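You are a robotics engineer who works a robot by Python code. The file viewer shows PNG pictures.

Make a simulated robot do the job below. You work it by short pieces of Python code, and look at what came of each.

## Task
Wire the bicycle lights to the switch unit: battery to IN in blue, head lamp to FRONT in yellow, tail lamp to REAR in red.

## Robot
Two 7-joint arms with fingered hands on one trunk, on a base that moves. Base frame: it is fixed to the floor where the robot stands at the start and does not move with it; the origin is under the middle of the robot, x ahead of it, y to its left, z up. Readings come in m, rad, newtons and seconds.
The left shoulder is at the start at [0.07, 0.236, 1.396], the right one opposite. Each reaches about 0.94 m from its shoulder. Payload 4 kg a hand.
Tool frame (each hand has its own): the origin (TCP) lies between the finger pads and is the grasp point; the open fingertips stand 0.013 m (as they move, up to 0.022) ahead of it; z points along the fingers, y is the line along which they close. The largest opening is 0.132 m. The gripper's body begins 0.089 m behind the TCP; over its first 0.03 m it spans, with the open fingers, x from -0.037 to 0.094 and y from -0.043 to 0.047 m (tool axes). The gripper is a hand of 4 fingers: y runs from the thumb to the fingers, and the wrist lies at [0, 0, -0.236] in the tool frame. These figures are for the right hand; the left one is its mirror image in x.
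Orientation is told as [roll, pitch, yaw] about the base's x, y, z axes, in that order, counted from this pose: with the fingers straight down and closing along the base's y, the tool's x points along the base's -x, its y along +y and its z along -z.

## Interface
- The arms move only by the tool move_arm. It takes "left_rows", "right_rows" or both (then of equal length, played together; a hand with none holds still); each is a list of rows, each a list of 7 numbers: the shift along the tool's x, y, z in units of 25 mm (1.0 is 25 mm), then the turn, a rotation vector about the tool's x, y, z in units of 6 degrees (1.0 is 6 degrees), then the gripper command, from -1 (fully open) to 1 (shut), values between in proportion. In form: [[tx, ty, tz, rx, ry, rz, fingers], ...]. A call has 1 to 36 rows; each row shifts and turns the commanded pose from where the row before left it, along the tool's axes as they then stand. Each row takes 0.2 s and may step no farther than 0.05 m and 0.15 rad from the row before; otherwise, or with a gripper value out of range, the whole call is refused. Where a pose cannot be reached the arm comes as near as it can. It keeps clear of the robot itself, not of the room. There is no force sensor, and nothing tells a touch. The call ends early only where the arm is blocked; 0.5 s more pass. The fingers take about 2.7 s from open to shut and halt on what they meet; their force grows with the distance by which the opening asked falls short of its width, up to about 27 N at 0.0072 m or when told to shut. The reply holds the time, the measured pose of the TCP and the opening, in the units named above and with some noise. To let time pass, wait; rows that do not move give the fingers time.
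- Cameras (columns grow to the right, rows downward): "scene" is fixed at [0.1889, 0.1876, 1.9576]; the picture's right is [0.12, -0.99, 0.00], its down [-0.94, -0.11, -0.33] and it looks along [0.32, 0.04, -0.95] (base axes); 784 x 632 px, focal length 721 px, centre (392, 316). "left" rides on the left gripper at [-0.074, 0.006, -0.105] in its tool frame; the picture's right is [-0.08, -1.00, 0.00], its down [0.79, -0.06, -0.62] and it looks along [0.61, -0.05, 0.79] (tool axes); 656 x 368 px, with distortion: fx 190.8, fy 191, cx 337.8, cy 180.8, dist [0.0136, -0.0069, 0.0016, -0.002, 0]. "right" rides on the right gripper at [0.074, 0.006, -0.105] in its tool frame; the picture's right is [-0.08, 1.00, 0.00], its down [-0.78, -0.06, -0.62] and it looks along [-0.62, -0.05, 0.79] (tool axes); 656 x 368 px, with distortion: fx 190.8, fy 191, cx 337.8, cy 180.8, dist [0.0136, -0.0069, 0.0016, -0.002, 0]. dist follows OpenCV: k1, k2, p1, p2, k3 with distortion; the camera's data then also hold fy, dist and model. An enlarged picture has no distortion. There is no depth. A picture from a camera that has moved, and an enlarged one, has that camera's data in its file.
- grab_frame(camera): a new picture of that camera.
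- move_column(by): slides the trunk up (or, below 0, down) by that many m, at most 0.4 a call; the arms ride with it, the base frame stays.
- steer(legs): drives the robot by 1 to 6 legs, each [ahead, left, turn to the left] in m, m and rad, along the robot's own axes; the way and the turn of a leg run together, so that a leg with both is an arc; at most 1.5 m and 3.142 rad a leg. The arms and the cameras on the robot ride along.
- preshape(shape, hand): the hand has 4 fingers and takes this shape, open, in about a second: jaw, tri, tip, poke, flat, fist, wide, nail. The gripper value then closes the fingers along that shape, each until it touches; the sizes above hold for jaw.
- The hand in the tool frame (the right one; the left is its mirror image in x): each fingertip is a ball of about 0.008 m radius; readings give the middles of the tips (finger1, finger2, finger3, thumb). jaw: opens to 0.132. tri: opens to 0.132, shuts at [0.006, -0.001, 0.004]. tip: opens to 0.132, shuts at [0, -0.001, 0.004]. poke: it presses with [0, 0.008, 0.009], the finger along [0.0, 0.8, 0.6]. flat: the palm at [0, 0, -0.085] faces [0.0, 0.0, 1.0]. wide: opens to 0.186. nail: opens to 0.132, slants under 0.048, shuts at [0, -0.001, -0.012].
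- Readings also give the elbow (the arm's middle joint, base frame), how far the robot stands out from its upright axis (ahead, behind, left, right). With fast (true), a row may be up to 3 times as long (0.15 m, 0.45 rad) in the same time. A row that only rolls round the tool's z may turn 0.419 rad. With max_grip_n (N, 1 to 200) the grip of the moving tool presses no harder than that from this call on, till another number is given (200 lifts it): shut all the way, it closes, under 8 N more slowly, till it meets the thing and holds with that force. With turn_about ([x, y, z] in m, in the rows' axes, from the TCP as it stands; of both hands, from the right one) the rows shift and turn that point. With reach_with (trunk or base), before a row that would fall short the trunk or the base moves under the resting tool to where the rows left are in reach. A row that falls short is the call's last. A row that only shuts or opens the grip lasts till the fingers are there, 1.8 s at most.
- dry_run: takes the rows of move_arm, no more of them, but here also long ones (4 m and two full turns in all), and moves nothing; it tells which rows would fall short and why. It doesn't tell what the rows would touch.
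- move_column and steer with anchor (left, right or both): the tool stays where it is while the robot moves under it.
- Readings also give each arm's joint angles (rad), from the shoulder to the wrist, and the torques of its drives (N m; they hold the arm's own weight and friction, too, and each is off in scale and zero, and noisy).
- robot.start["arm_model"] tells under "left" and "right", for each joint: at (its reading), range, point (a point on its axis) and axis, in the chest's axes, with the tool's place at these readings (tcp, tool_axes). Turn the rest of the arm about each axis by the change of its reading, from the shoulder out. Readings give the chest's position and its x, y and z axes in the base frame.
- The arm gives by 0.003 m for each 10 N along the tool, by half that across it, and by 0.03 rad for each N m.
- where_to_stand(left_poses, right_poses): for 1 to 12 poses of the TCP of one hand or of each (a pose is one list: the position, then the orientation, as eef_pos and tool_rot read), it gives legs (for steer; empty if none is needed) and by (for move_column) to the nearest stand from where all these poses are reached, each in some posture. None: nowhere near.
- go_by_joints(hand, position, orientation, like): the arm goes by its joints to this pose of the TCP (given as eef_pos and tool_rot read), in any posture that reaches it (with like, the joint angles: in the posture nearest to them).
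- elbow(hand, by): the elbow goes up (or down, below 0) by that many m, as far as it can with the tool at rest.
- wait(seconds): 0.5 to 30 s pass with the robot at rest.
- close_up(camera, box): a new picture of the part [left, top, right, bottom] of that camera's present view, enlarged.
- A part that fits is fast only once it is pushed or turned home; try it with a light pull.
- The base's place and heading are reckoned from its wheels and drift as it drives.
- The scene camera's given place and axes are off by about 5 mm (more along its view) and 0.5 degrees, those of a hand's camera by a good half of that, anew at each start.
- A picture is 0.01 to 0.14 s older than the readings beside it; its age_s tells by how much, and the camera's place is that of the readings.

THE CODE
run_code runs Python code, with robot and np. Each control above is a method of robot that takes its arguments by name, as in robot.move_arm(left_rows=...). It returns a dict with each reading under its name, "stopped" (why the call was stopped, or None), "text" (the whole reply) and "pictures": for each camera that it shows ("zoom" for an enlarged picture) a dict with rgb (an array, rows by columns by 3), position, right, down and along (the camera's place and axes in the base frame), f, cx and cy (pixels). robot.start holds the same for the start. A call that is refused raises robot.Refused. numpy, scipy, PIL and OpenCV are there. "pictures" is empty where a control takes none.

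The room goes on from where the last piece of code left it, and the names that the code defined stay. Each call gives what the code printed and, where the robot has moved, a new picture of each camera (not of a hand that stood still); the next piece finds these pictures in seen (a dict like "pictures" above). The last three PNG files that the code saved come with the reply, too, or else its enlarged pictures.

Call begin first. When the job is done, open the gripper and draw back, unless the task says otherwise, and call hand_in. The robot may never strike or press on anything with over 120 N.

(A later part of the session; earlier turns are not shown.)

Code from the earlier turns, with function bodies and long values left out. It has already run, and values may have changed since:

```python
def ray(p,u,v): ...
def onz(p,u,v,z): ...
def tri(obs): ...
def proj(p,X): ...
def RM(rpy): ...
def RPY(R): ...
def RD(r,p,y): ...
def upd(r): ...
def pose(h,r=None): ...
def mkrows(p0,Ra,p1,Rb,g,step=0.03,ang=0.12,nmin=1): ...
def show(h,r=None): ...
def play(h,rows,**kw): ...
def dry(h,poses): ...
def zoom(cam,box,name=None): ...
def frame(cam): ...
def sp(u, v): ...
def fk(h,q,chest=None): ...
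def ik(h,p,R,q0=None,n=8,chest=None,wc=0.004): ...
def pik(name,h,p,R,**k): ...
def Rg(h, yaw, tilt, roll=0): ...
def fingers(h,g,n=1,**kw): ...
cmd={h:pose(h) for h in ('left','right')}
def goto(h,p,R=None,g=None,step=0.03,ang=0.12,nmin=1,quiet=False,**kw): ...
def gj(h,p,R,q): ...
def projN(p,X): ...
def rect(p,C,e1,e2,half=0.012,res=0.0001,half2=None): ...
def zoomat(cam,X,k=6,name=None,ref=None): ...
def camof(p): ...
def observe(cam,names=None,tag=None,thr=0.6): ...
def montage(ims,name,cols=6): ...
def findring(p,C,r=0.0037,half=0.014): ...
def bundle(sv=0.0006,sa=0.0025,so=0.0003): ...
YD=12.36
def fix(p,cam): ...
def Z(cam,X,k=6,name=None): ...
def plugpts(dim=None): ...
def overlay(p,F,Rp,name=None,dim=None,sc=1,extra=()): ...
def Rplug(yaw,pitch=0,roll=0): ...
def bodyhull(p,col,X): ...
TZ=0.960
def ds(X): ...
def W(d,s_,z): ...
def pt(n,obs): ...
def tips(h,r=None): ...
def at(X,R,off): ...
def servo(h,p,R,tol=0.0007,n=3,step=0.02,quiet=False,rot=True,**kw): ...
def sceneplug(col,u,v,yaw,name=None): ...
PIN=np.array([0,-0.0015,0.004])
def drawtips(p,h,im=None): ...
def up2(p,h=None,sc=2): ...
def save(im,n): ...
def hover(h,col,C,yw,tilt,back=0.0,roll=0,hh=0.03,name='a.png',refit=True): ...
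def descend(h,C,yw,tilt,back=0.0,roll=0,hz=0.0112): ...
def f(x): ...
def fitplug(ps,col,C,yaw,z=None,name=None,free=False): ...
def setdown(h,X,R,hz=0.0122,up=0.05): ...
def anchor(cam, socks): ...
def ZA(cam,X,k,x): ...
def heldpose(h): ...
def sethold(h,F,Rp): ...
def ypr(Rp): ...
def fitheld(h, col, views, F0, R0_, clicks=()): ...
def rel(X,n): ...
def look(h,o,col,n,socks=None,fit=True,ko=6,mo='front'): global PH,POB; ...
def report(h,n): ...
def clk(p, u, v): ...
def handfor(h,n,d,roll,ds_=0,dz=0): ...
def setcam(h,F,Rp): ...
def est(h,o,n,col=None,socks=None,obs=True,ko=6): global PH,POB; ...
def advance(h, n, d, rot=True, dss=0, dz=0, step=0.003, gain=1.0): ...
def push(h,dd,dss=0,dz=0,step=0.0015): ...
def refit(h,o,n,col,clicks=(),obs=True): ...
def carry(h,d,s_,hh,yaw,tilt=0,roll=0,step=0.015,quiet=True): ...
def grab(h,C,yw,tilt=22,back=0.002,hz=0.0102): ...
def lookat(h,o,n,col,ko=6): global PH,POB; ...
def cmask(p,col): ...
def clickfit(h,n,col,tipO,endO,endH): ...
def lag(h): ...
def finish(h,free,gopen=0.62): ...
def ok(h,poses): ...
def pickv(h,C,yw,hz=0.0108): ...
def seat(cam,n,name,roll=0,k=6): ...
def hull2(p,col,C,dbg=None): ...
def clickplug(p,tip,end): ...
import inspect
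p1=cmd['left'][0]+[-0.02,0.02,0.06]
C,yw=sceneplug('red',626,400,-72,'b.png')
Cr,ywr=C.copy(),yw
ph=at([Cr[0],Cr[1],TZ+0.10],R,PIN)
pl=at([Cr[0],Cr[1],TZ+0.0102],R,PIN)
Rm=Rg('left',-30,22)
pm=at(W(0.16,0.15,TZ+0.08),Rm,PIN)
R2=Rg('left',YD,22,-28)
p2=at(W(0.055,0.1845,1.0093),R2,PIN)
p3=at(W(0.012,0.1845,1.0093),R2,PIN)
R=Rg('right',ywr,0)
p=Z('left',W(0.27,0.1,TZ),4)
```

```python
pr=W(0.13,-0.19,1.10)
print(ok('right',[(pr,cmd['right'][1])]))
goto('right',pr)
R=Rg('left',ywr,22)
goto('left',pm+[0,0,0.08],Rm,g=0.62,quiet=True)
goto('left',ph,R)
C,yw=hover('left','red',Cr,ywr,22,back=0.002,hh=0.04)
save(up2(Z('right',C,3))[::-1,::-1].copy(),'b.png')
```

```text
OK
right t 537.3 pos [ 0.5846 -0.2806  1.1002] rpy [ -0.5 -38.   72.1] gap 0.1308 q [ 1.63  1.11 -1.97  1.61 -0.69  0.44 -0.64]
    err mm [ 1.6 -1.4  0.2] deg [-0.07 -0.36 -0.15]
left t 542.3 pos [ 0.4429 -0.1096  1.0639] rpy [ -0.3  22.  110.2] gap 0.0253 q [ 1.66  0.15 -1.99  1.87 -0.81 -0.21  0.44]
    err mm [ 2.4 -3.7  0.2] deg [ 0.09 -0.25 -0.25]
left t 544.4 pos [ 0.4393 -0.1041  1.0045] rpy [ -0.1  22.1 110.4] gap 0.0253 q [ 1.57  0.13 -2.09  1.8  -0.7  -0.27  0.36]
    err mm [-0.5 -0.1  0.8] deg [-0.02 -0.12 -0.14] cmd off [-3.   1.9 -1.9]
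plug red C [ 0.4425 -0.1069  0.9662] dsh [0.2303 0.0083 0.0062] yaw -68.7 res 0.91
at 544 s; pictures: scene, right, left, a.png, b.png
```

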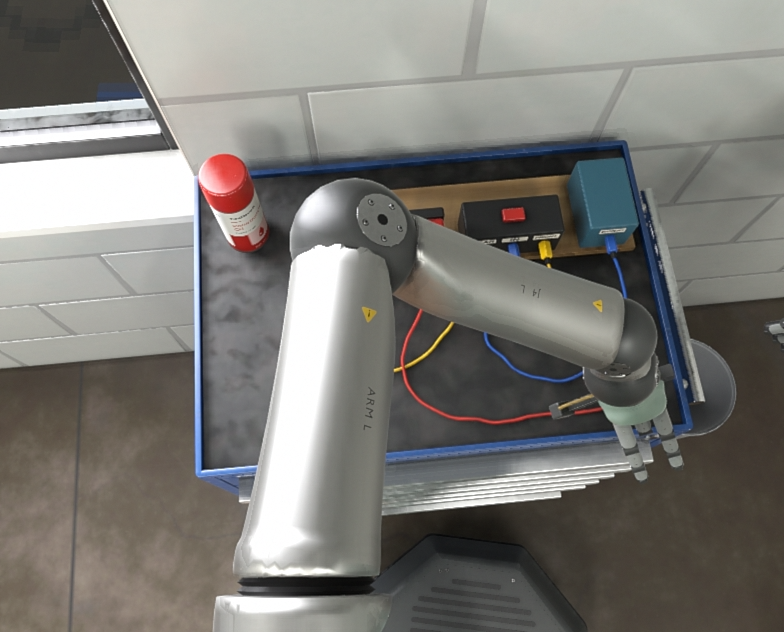

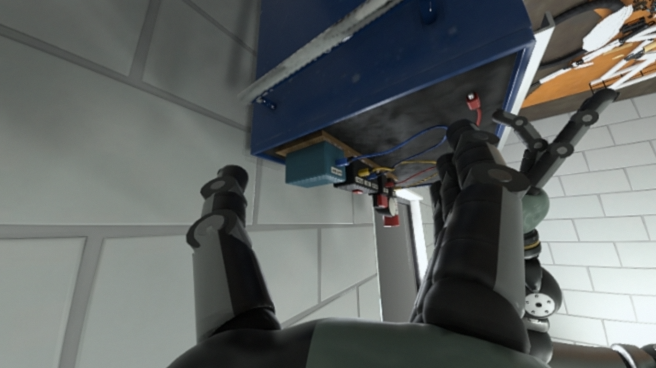

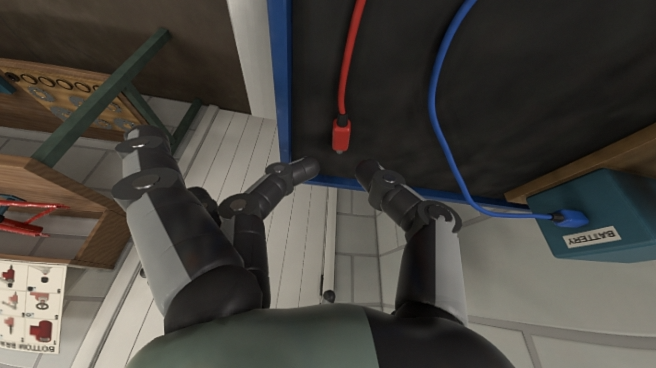

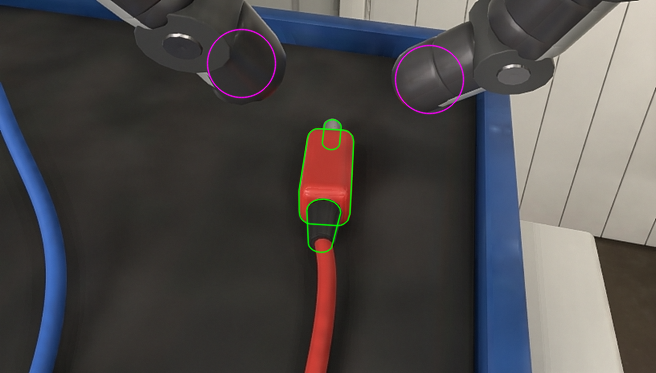

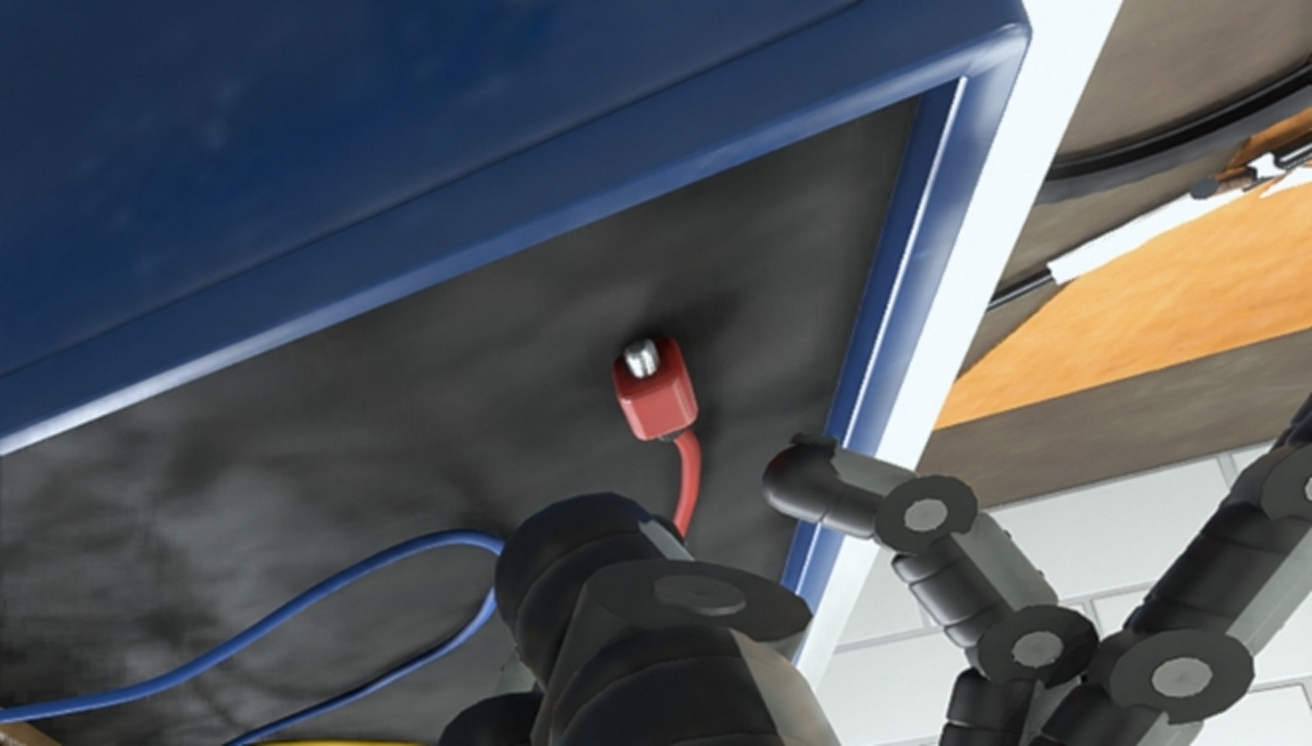

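```python
Cr,ywr=C.copy(),yw
pL=Z('left',Cr,3);pR=Z('right',Cr,3)
def fl(p,u,v,sc=1):
    H,W_=p['rgb'].shape[:2];return (W_-1-u/sc,H-1-v/sc)
def tr(a,b):
    r=tri([(pL,*fl(pL,*a)),(pR,*fl(pR,*b,sc=2))]);return r
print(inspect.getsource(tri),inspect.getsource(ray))
P,Q=pose('left')
# knuckle discs lie 0.009 either side of the finger's plane
for p,uv,sc in [(pL,(513,74),1),(pR,(925,515),2),(pR,(1038,650),2),(pR,(795,480),2)]:
    o=np.array(p['position']);dv=ray(p,*fl(p,*uv,sc=sc))
    dv=dv[1] if isinstance(dv,tuple) else dv
    ol=Q.T@(o-P);dl=Q.T@dv;xx=np.sign(ol[0])*0.009
    X=ol+dl*(xx-ol[0])/dl[0];print(X,ds(P+Q@X))
print([ds(t) for t in tips('left')])
# rim: inner foot and inner top edge in the right picture
foot=onz(pR,*fl(pR,870,270,2),TZ);print('foot',ds(foot))
for z in [0.008,0.012,0.016]: print(z,ds(onz(pR,*fl(pR,905,270,2),TZ+z)),ds(onz(pR,*fl(pR,945,270,2),TZ+z)))
print('left foot',ds(onz(pL,*fl(pL,475,200),TZ)))
for z in [0.008,0.012,0.016]: print(z,ds(onz(pL,*fl(pL,485,200),TZ+z)),ds(onz(pL,*fl(pL,518,200),TZ+z)))
for z in [0,-0.02,-0.04,-0.06]: print('handle',z,ds(onz(pL,*fl(pL,610,350),TZ+z)),ds(onz(pR,*fl(pR,1000,280,2),TZ+z)))
```

```text
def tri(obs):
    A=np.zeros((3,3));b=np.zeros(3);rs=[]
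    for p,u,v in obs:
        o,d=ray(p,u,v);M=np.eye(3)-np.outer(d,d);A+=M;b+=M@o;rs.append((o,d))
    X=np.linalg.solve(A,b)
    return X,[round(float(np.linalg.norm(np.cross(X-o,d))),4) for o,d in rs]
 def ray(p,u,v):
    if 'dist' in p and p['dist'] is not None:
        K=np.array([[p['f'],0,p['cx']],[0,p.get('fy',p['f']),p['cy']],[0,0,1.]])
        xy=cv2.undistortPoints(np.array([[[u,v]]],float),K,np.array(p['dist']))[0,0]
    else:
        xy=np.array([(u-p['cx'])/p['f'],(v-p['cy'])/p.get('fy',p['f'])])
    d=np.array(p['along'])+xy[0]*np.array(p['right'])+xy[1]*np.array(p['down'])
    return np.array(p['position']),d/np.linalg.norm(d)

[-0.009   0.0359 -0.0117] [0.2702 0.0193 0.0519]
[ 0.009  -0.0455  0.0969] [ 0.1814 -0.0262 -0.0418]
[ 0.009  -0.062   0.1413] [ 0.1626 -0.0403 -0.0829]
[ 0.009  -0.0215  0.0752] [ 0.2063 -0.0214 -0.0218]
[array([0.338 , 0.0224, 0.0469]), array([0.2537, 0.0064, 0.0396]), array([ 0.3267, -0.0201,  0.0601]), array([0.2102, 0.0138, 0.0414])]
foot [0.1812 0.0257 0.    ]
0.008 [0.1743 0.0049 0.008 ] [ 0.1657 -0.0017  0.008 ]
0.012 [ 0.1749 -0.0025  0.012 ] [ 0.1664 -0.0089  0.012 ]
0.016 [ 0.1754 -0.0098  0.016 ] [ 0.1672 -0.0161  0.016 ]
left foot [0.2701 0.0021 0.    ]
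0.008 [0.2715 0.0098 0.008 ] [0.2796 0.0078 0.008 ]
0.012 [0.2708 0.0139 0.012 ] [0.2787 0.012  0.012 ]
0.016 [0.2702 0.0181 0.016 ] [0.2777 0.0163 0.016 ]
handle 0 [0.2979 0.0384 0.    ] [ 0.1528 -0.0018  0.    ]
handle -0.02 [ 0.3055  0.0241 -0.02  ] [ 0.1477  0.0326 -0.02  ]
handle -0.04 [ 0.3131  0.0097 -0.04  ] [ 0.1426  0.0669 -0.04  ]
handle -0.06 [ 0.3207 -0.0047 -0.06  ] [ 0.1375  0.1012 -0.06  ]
at 544 s; pictures: 1350_zoom.png, 1352_zoom.png
```

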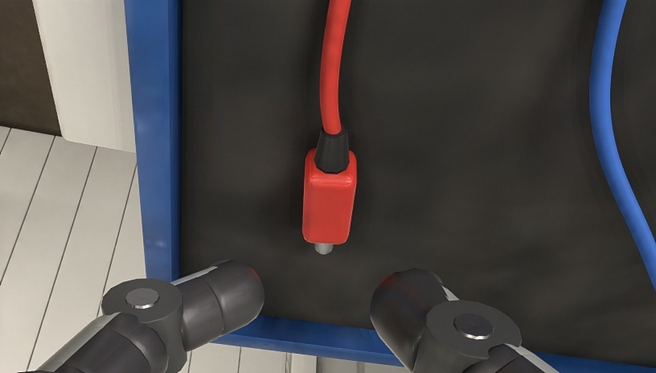

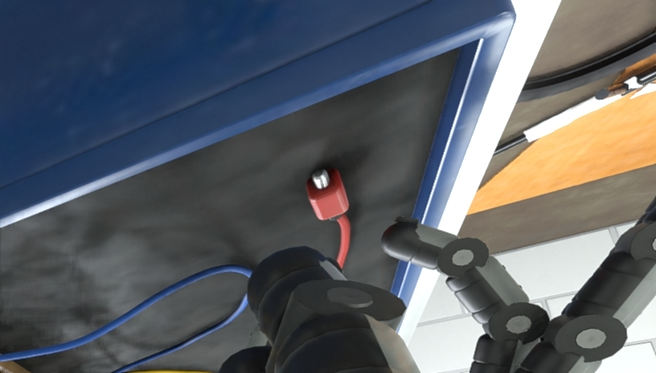

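```python
for uv in [(462,257),(518,324),(397,240)]:
    o,dv=ray(pR,*uv);ol=Q.T@(o-P);dl=Q.T@dv;xx=np.sign(ol[0])*(0.009 if uv[0]>400 else 0.0)
    X=ol+dl*(xx-ol[0])/dl[0];print(X,ds(P+Q@(X*[0,1,1])))
print('foot',ds(onz(pR,435,135,TZ)))
for z in [0.008,0.012,0.016]: print(z,ds(onz(pR,452,135,TZ+z)),ds(onz(pR,472,135,TZ+z)))
for z in [0,-0.02,-0.04,-0.06]: print('handle',z,ds(onz(pL,*fl(pL,610,350),TZ+z)),ds(onz(pR,500,130,TZ+z)))
```

```text
[ 0.009   0.0351 -0.0079] [0.268  0.0098 0.0518]
[ 0.009   0.0461 -0.0401] [0.2807 0.0202 0.0816]
[0.     0.0171 0.0071] [0.2494 0.0067 0.0379]
foot [ 0.2682 -0.0041  0.    ]
0.008 [ 0.2708 -0.0134  0.008 ] [ 0.2777 -0.0083  0.008 ]
0.012 [ 0.269  -0.0203  0.012 ] [ 0.2757 -0.0153  0.012 ]
0.016 [ 0.2672 -0.0272  0.016 ] [ 0.2738 -0.0224  0.016 ]
handle 0 [0.2979 0.0384 0.    ] [0.291  0.0092 0.    ]
handle -0.02 [ 0.3055  0.0241 -0.02  ] [ 0.3019  0.0448 -0.02  ]
handle -0.04 [ 0.3131  0.0097 -0.04  ] [ 0.3129  0.0804 -0.04  ]
handle -0.06 [ 0.3207 -0.0047 -0.06  ] [ 0.3238  0.116  -0.06  ]
at 544 s; pictures: none, as the robot has not moved
```

```python
grab('left',Cr,ywr,tilt=22)
save(up2(Z('left',pose('left')[0],4),'left',2),'a.png')
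save(up2(Z('right',pose('left')[0],5)),'b.png')
```

```text
left t 548.5 pos [ 0.4398 -0.1025  0.975 ] rpy [ -0.4  21.9 111.3] gap 0.026 q [ 1.5   0.12 -2.11  1.75 -0.67 -0.31  0.32]
  pinch at [0.2303 0.012  0.0113] want [0.2306 0.0103 0.0102] tips h [np.float64(0.017), np.float64(0.01), np.float64(0.0301), np.float64(0.0121)]
left t 549.8 pos [ 0.4417 -0.1034  0.9749] rpy [ -0.9  21.9 111.3] gap 0.0086 q [ 1.5   0.12 -2.11  1.75 -0.67 -0.31  0.32]
  tips [[-0.0224, 0.1026, -0.0119], [-0.0007, 0.0108, 0.0063], [0.023, 0.0973, -0.0077], [-0.0001, -0.0167, 0.0035]]
left t 552.1 pos [ 0.4393 -0.1041  0.9985] rpy [ -0.2  21.8 111.3] gap 0.0109 q [ 1.54  0.13 -2.08  1.79 -0.71 -0.29  0.36]
  tips [[-0.023, 0.0784, 0.0039], [-0.0002, 0.0097, 0.0039], [0.0231, 0.0786, 0.0022], [-0.0004, -0.0151, 0.0031]]
at 552 s; pictures: scene, left, a.png, b.png
```

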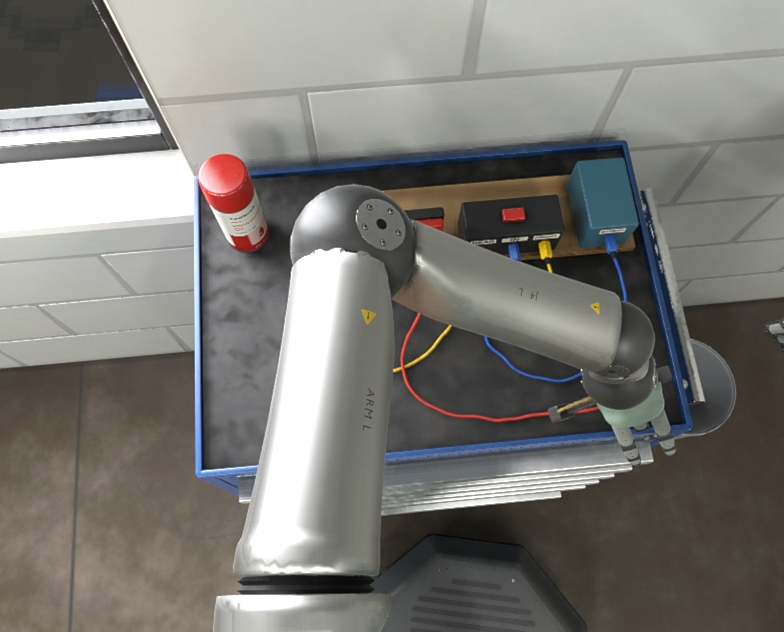

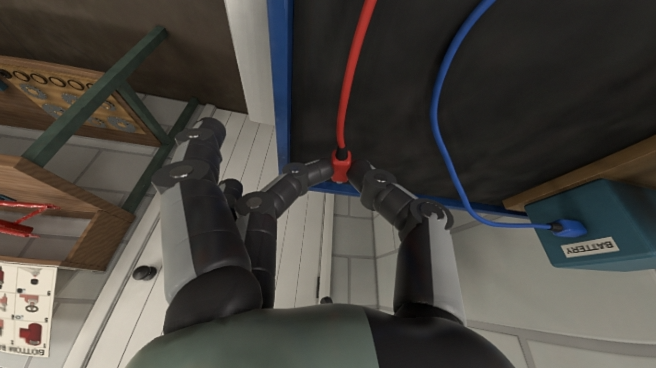

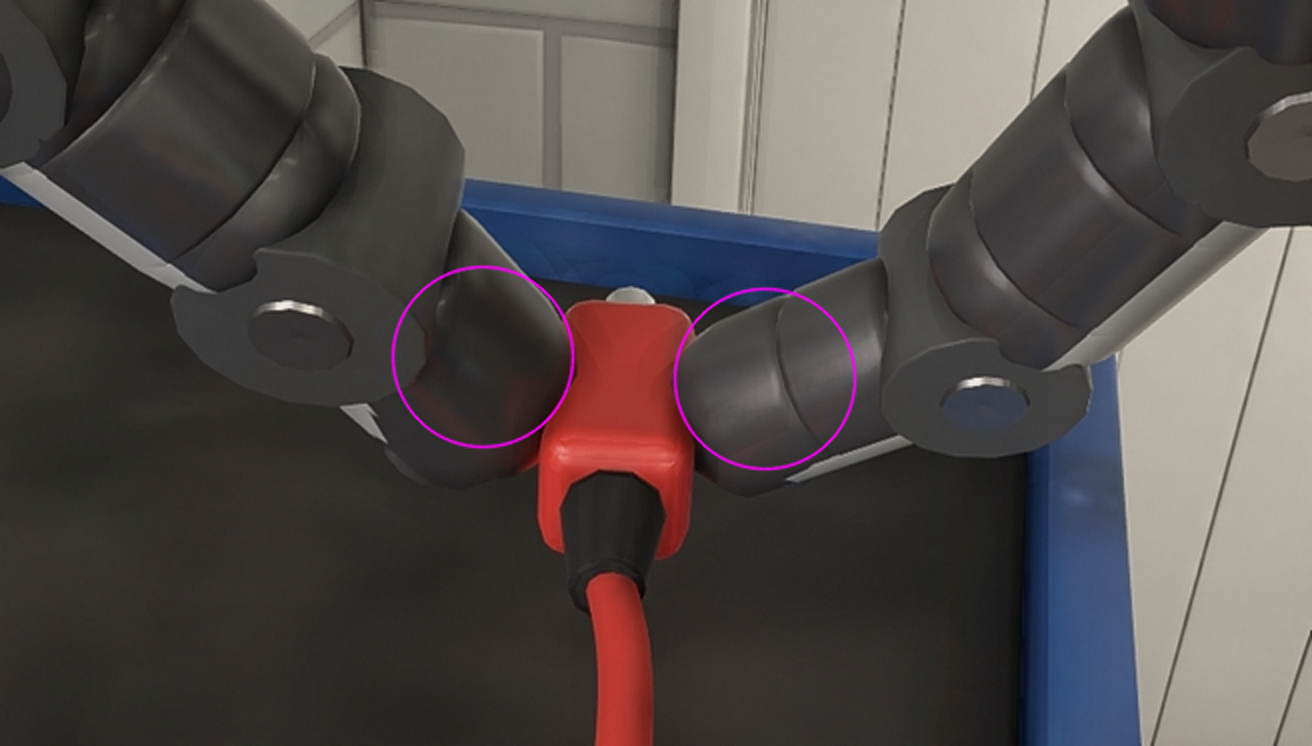

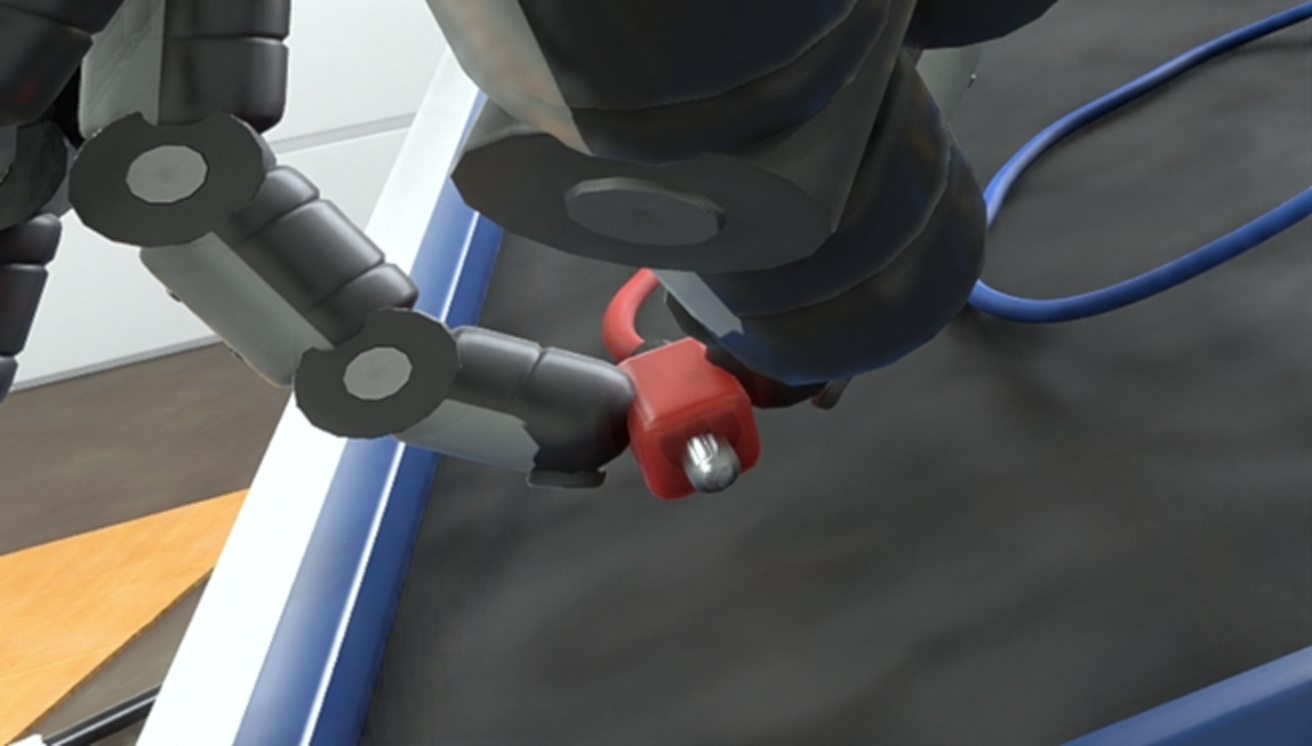

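```python
carry('left',0.22,0.02,0.08,-62,22)
carry('left',0.16,0.06,0.09,-30,22)
carry('left',0.11,0.11,0.085,0,22,-15)
carry('left',0.075,0.17,0.07,YD,22,-28)
p,R=handfor('left','REAR',0.04,-28)
servo('left',p,R,n=2,step=0.01)
print([ds(t).round(3) for t in tips('left')])
po=W(0.135,-0.055,1.05)
print(ok('right',[(po,Rg('right',72,38))]))
goto('right',po+[0,-0.03,0.02],Rg('right',72,38),quiet=True);goto('right',po)
print([ds(t).round(3) for t in tips('right')])
lookat('left','right','REAR','red')
```

```text
left t 561.5 pos [0.5734 0.1056 1.0167] rpy [  29.6   19.1 -156.8] gap 0.0109 q [ 1.35  0.78 -1.89  1.87 -0.52 -0.47  1.12]
    err mm [-0.7  0.7 -0.6] deg [ 0.   -0.    0.17] cmd off [-4.6  2.8 -3.5]
[array([0.076, 0.113, 0.083]), array([0.056, 0.178, 0.058]), array([0.034, 0.121, 0.098]), array([0.056, 0.2  , 0.047])]
OK
right t 564.4 pos [ 0.5511 -0.1512  1.0483] rpy [ -0.5 -38.   72. ] gap 0.1308 q [ 1.4   0.96 -1.85  1.78 -0.58  0.12 -0.48]
    err mm [ 1.9 -2.8 -1.7] deg [-0.07 -0.36 -0.26]
[array([ 0.205, -0.033,  0.07 ]), array([ 0.196, -0.017,  0.083]), array([ 0.188, -0.002,  0.098]), array([ 0.069, -0.095,  0.086])]
  anchor left [('REAR', 0.97)] [-0.1  0.8 -0.2  1.   0.6  2.6]
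  anchor right [] [0. 0. 0. 0. 0. 0.]
  fit: moved [-3.9 -0.5  0.2] ypr [ 13.4  -2.4 -28.6] res 0.28
  face d,s,z [43.9  1.4 -0.3] tip [34.9  1.6 -0.7] ypr [ 13.4  -2.4 -28.6]
at 564 s; pictures: scene, right, left, a.png, b.png
```

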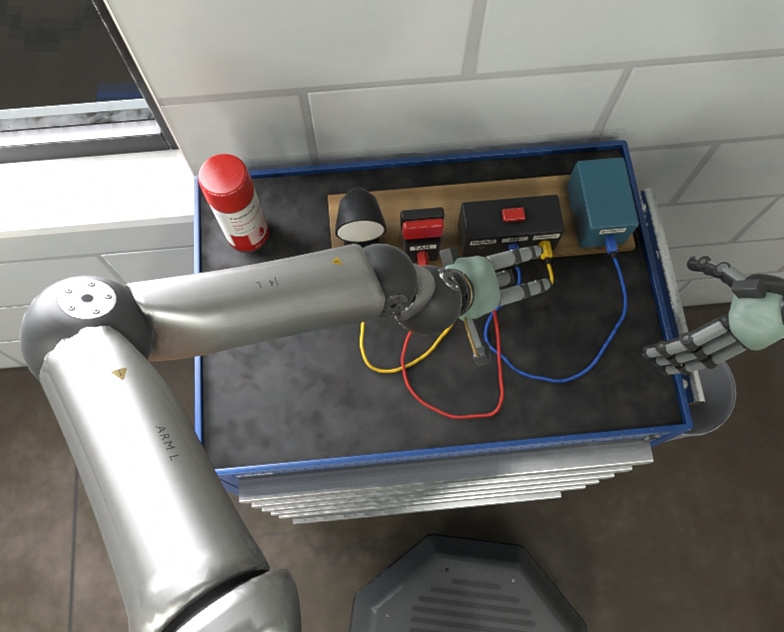

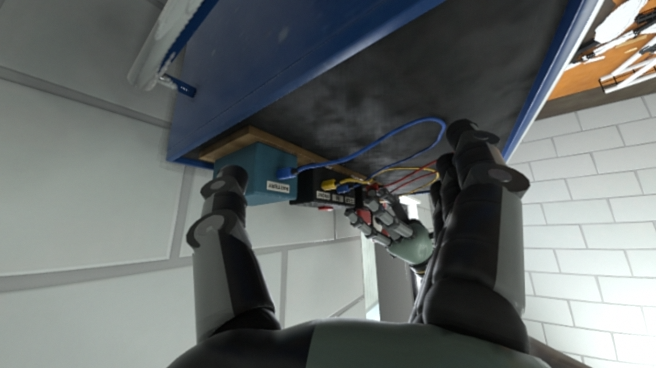

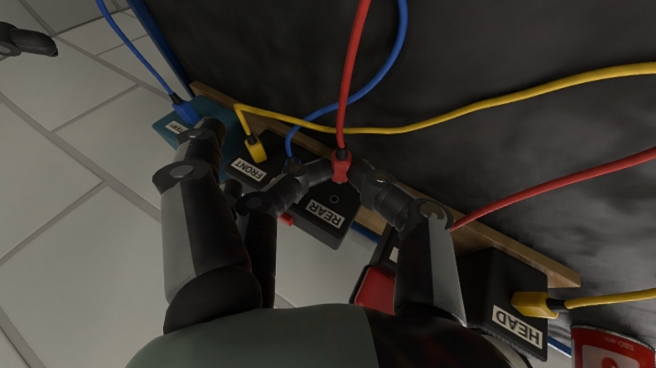

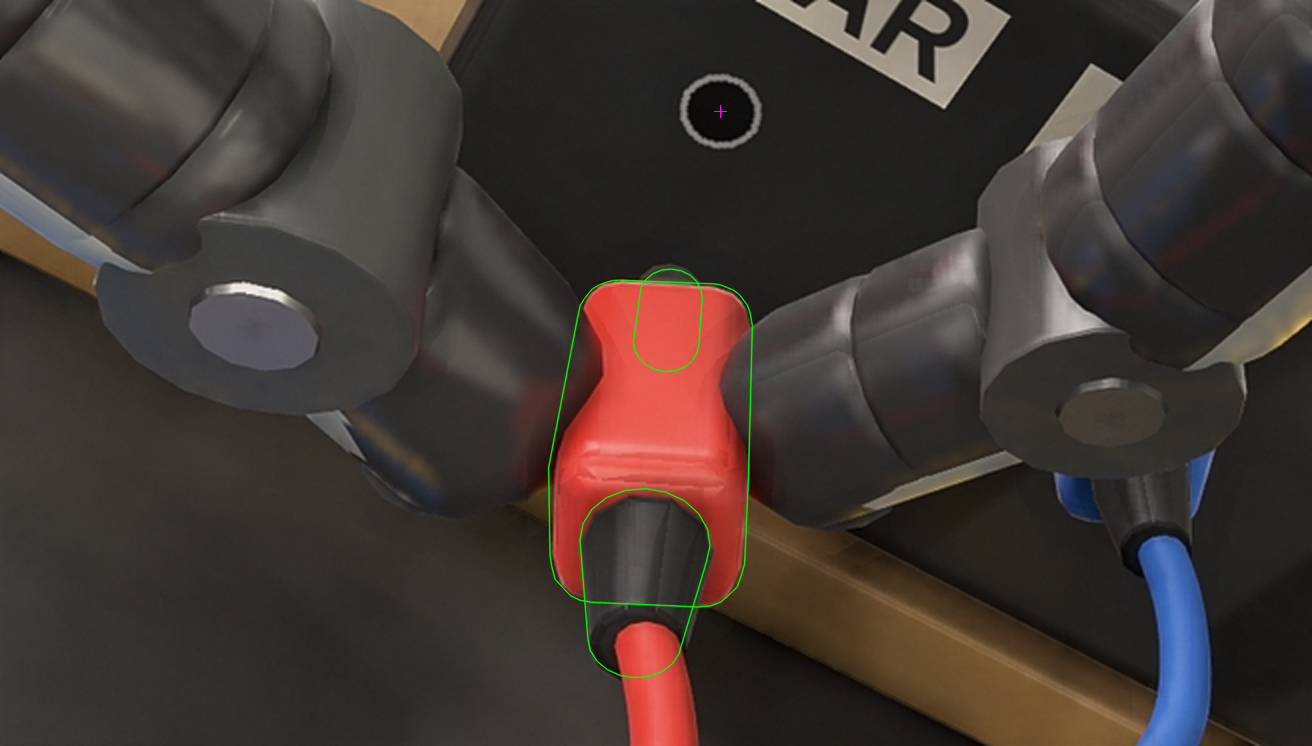

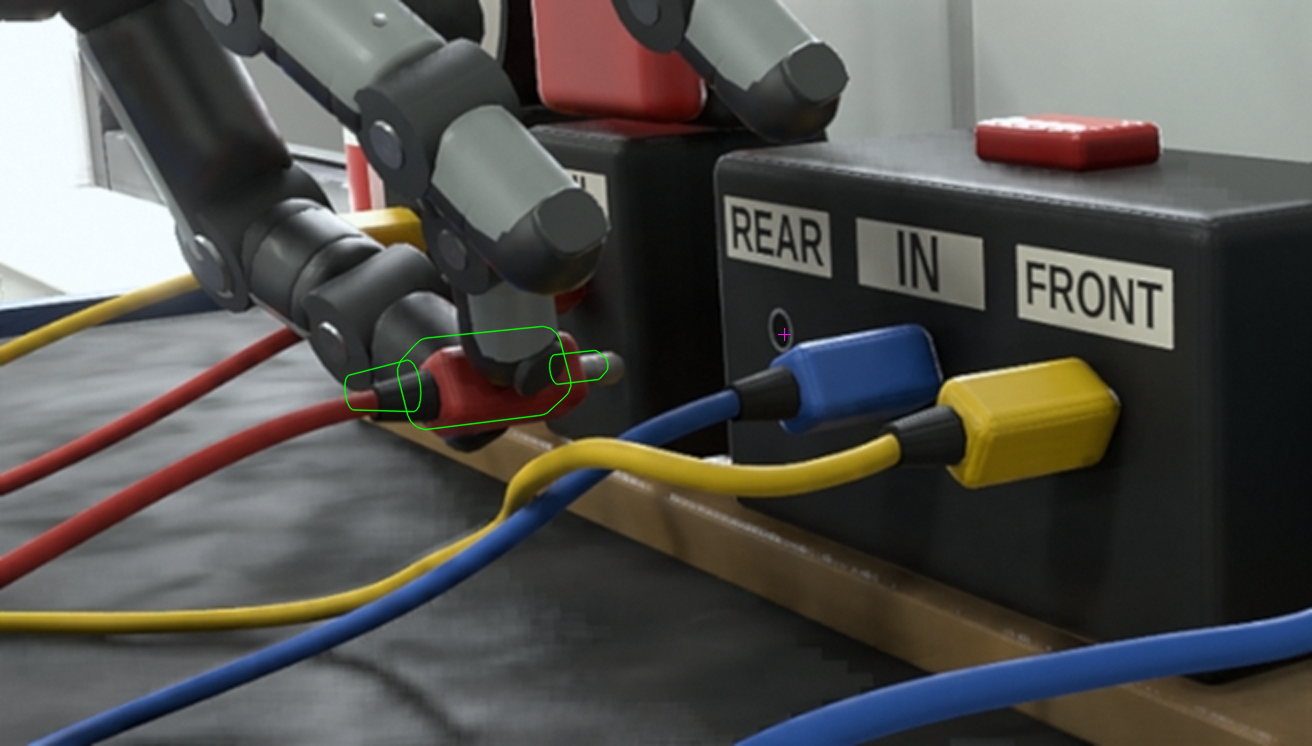

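```python
goto('right',W(0.14,0.005,1.055))
lookat('left','right','REAR','red')
```

```text
right t 565.4 pos [ 0.5342 -0.0912  1.0538] rpy [ -0.3 -38.   72. ] gap 0.1308 q [ 1.37  0.88 -1.82  1.86 -0.59 -0.   -0.39]
    err mm [ 2.8 -0.4 -1.2] deg [-0.08 -0.21 -0.16]
  anchor left [('REAR', 0.96)] [-0.1  0.8 -0.1  1.1  0.4  2.6]
  anchor right [('REAR', 0.89)] [ 0.1  0.   0.4  2.5 -1.2 -0.6]
  fit: moved [-1.2 -0.2  0.6] ypr [ 12.6  -3.8 -28.7] res 0.25
  face d,s,z [45.3  1.6  0.4] tip [36.3  1.6 -0.2] ypr [ 12.6  -3.8 -28.7]
at 565 s; pictures: scene, right, a.png, b.png
```

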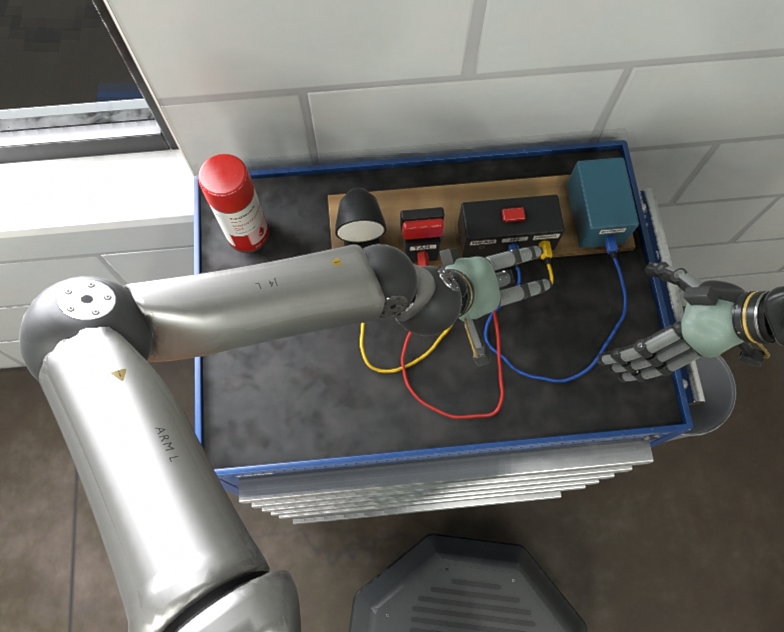

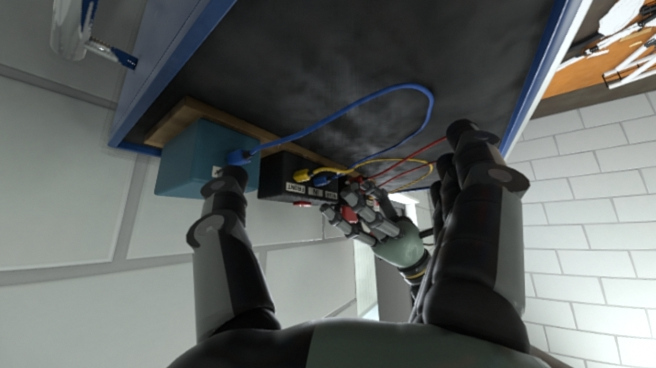

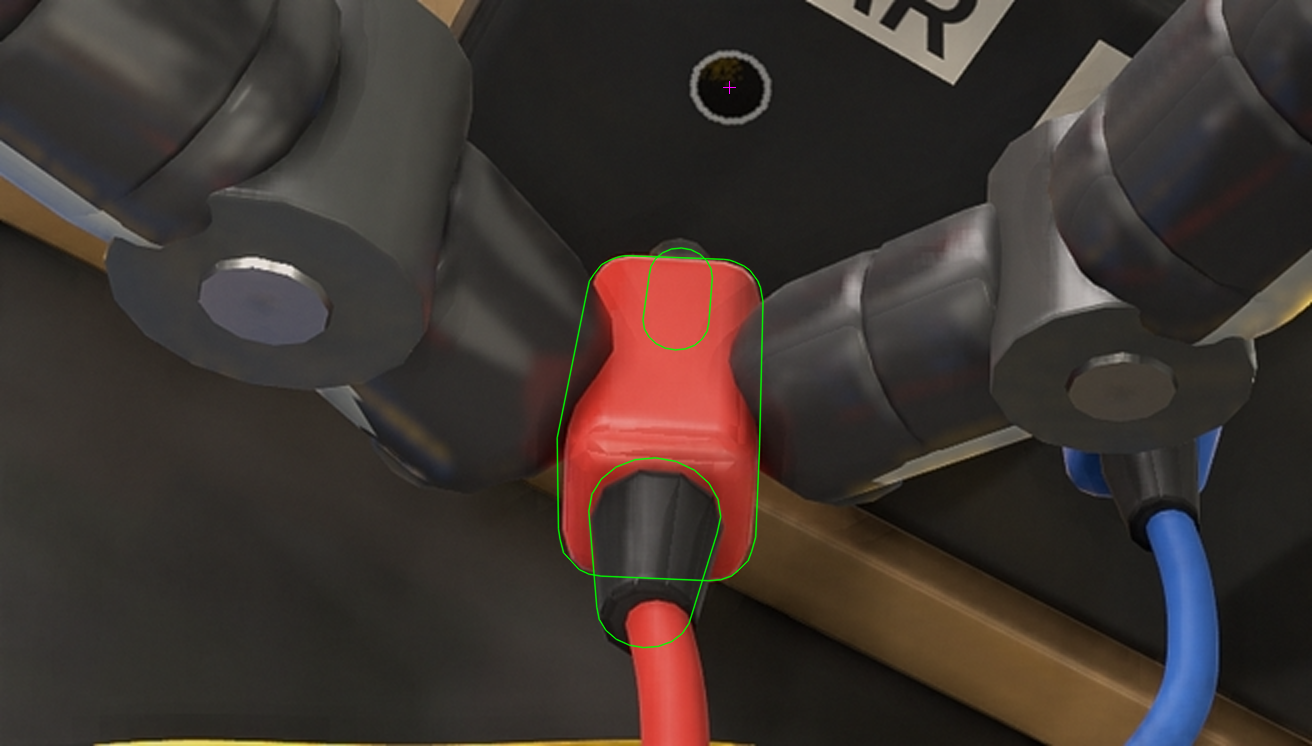

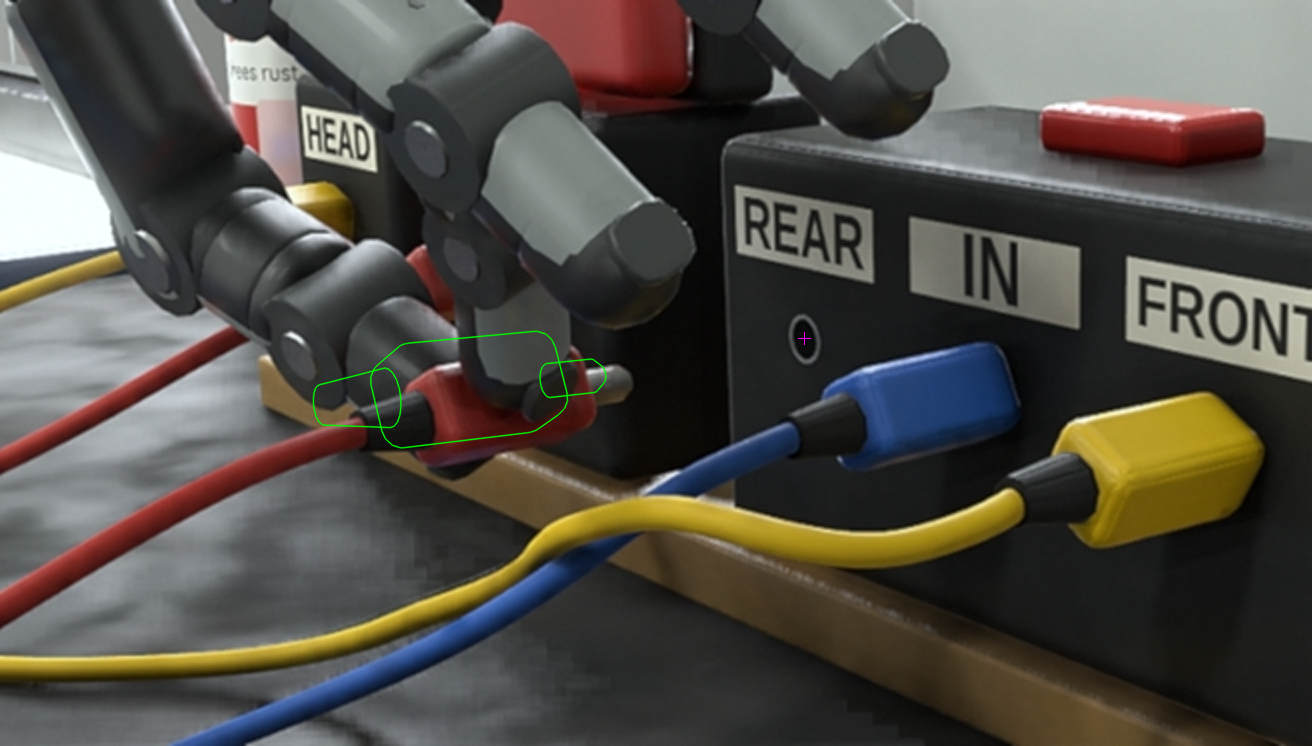

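```python
clickfit('left','REAR','red',(629,382),(360,432),(655,621))
advance('left','REAR',0.028)
est('left','right','REAR')
```

```text
fit: moved [ 4.5  0.3 -2.2] ypr [ 15.3  -0.9 -25.6] res 0.41
  fit: moved [ 0.  0. -0.] ypr [ 15.4  -0.9 -25.3] res 0.37
  face d,s,z [40.8  1.  -1.9] tip [31.8  1.4 -2. ] ypr [ 15.4  -0.9 -25.3]
left t 566.8 pos [0.5851 0.1096 1.019 ] rpy [  29.5   20.5 -159.8] gap 0.0109 q [ 1.38  0.78 -1.92  1.84 -0.5  -0.42  1.07]
  anchor left [('REAR', 0.97)] [ 0.   0.2  0.   0.3 -0.1  0.7]
  anchor right [('REAR', 0.89)] [ 0.1  0.1  0.5  3.  -1.3 -0.2]
  face d,s,z [28.1  0.6  0.3] tip [19.1  0.6  0.4] ypr [ 12.3   0.5 -24.9]
at 567 s; pictures: scene, left, a.png, b.png
```

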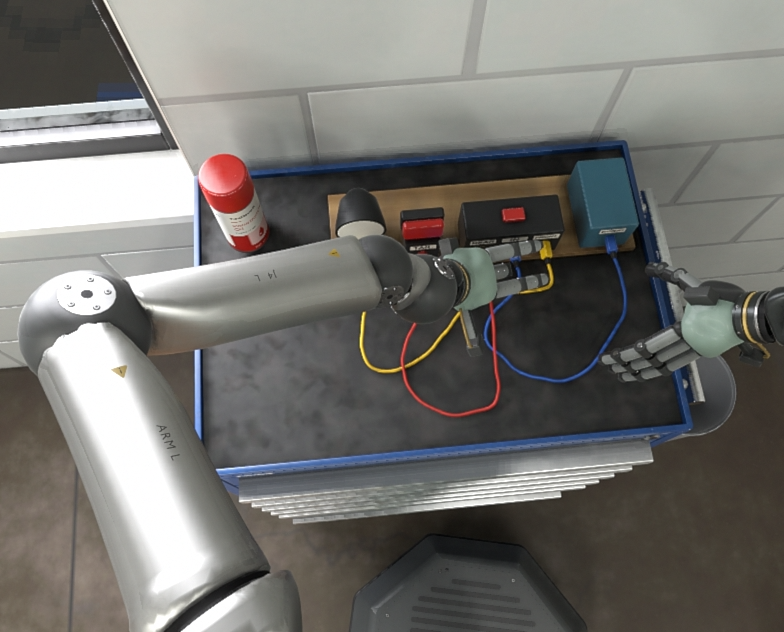

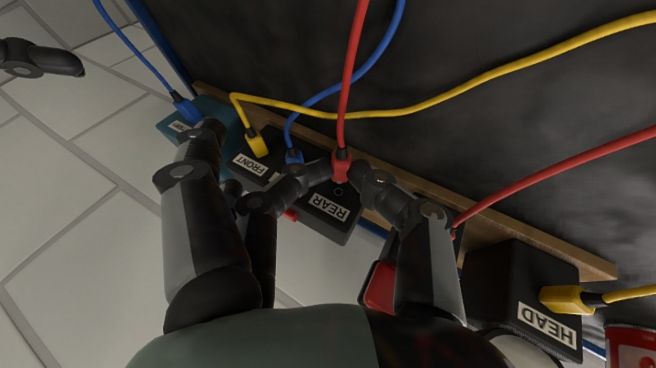

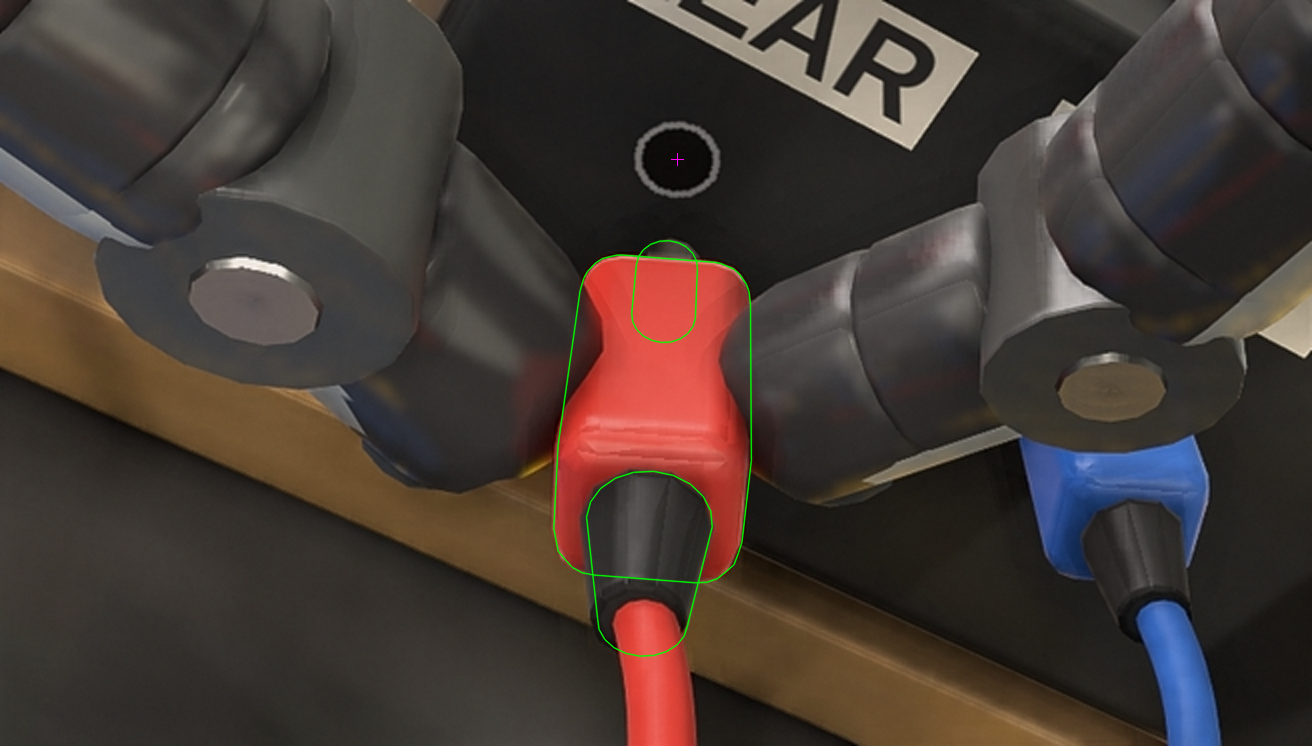

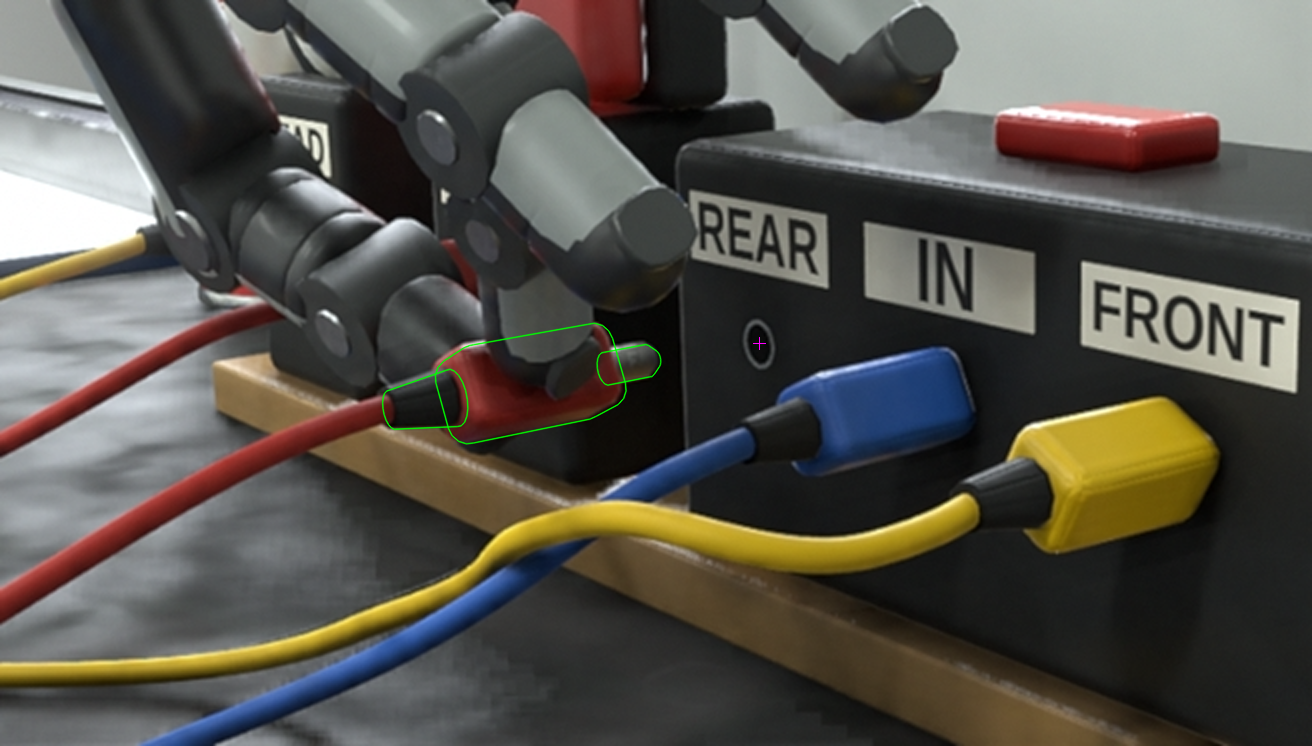

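```python
advance('left','REAR',0.020,rot=False,gain=0.7)
est('left','right','REAR',obs=False)
advance('left','REAR',0.013,rot=False,gain=0.7)
est('left','right','REAR');lag('left')
print([ds(t).round(3) for t in tips('left')])
```

```text
left t 567.8 pos [0.5933 0.1076 1.0177] rpy [  29.6   20.4 -159.7] gap 0.0109 q [ 1.38  0.77 -1.92  1.81 -0.5  -0.4   1.06]
  anchor left [('REAR', 0.93)] [-0.1 -0.1 -0.2 -0.2  0.7 -0.3]
  face d,s,z [21.1 -0.5  0.6] tip [12.1 -0.5  0.7] ypr [ 12.1   0.4 -25. ]
left t 568.8 pos [0.6018 0.1113 1.0185] rpy [  29.6   20.5 -159.9] gap 0.0109 q [ 1.38  0.76 -1.91  1.78 -0.5  -0.38  1.05]
  anchor left [] [0. 0. 0. 0. 0. 0.]
  anchor right [('REAR', 0.83)] [ 0.1  0.1  0.5  3.2 -1.4 -0.1]
  face d,s,z [10.8 -0.8  1.3] tip [ 1.8 -0.8  1.3] ypr [ 12.1   0.5 -25. ]
  lag u,s,z [ 3.3 -3.2  3.9] tq [18.71, -0.28, 9.61, 1.69, 1.01, -0.16, -0.04]
[array([0.052, 0.113, 0.084]), array([0.027, 0.177, 0.06 ]), array([0.009, 0.119, 0.1  ]), array([0.026, 0.199, 0.049])]
at 569 s; pictures: scene, left, a.png, b.png
```

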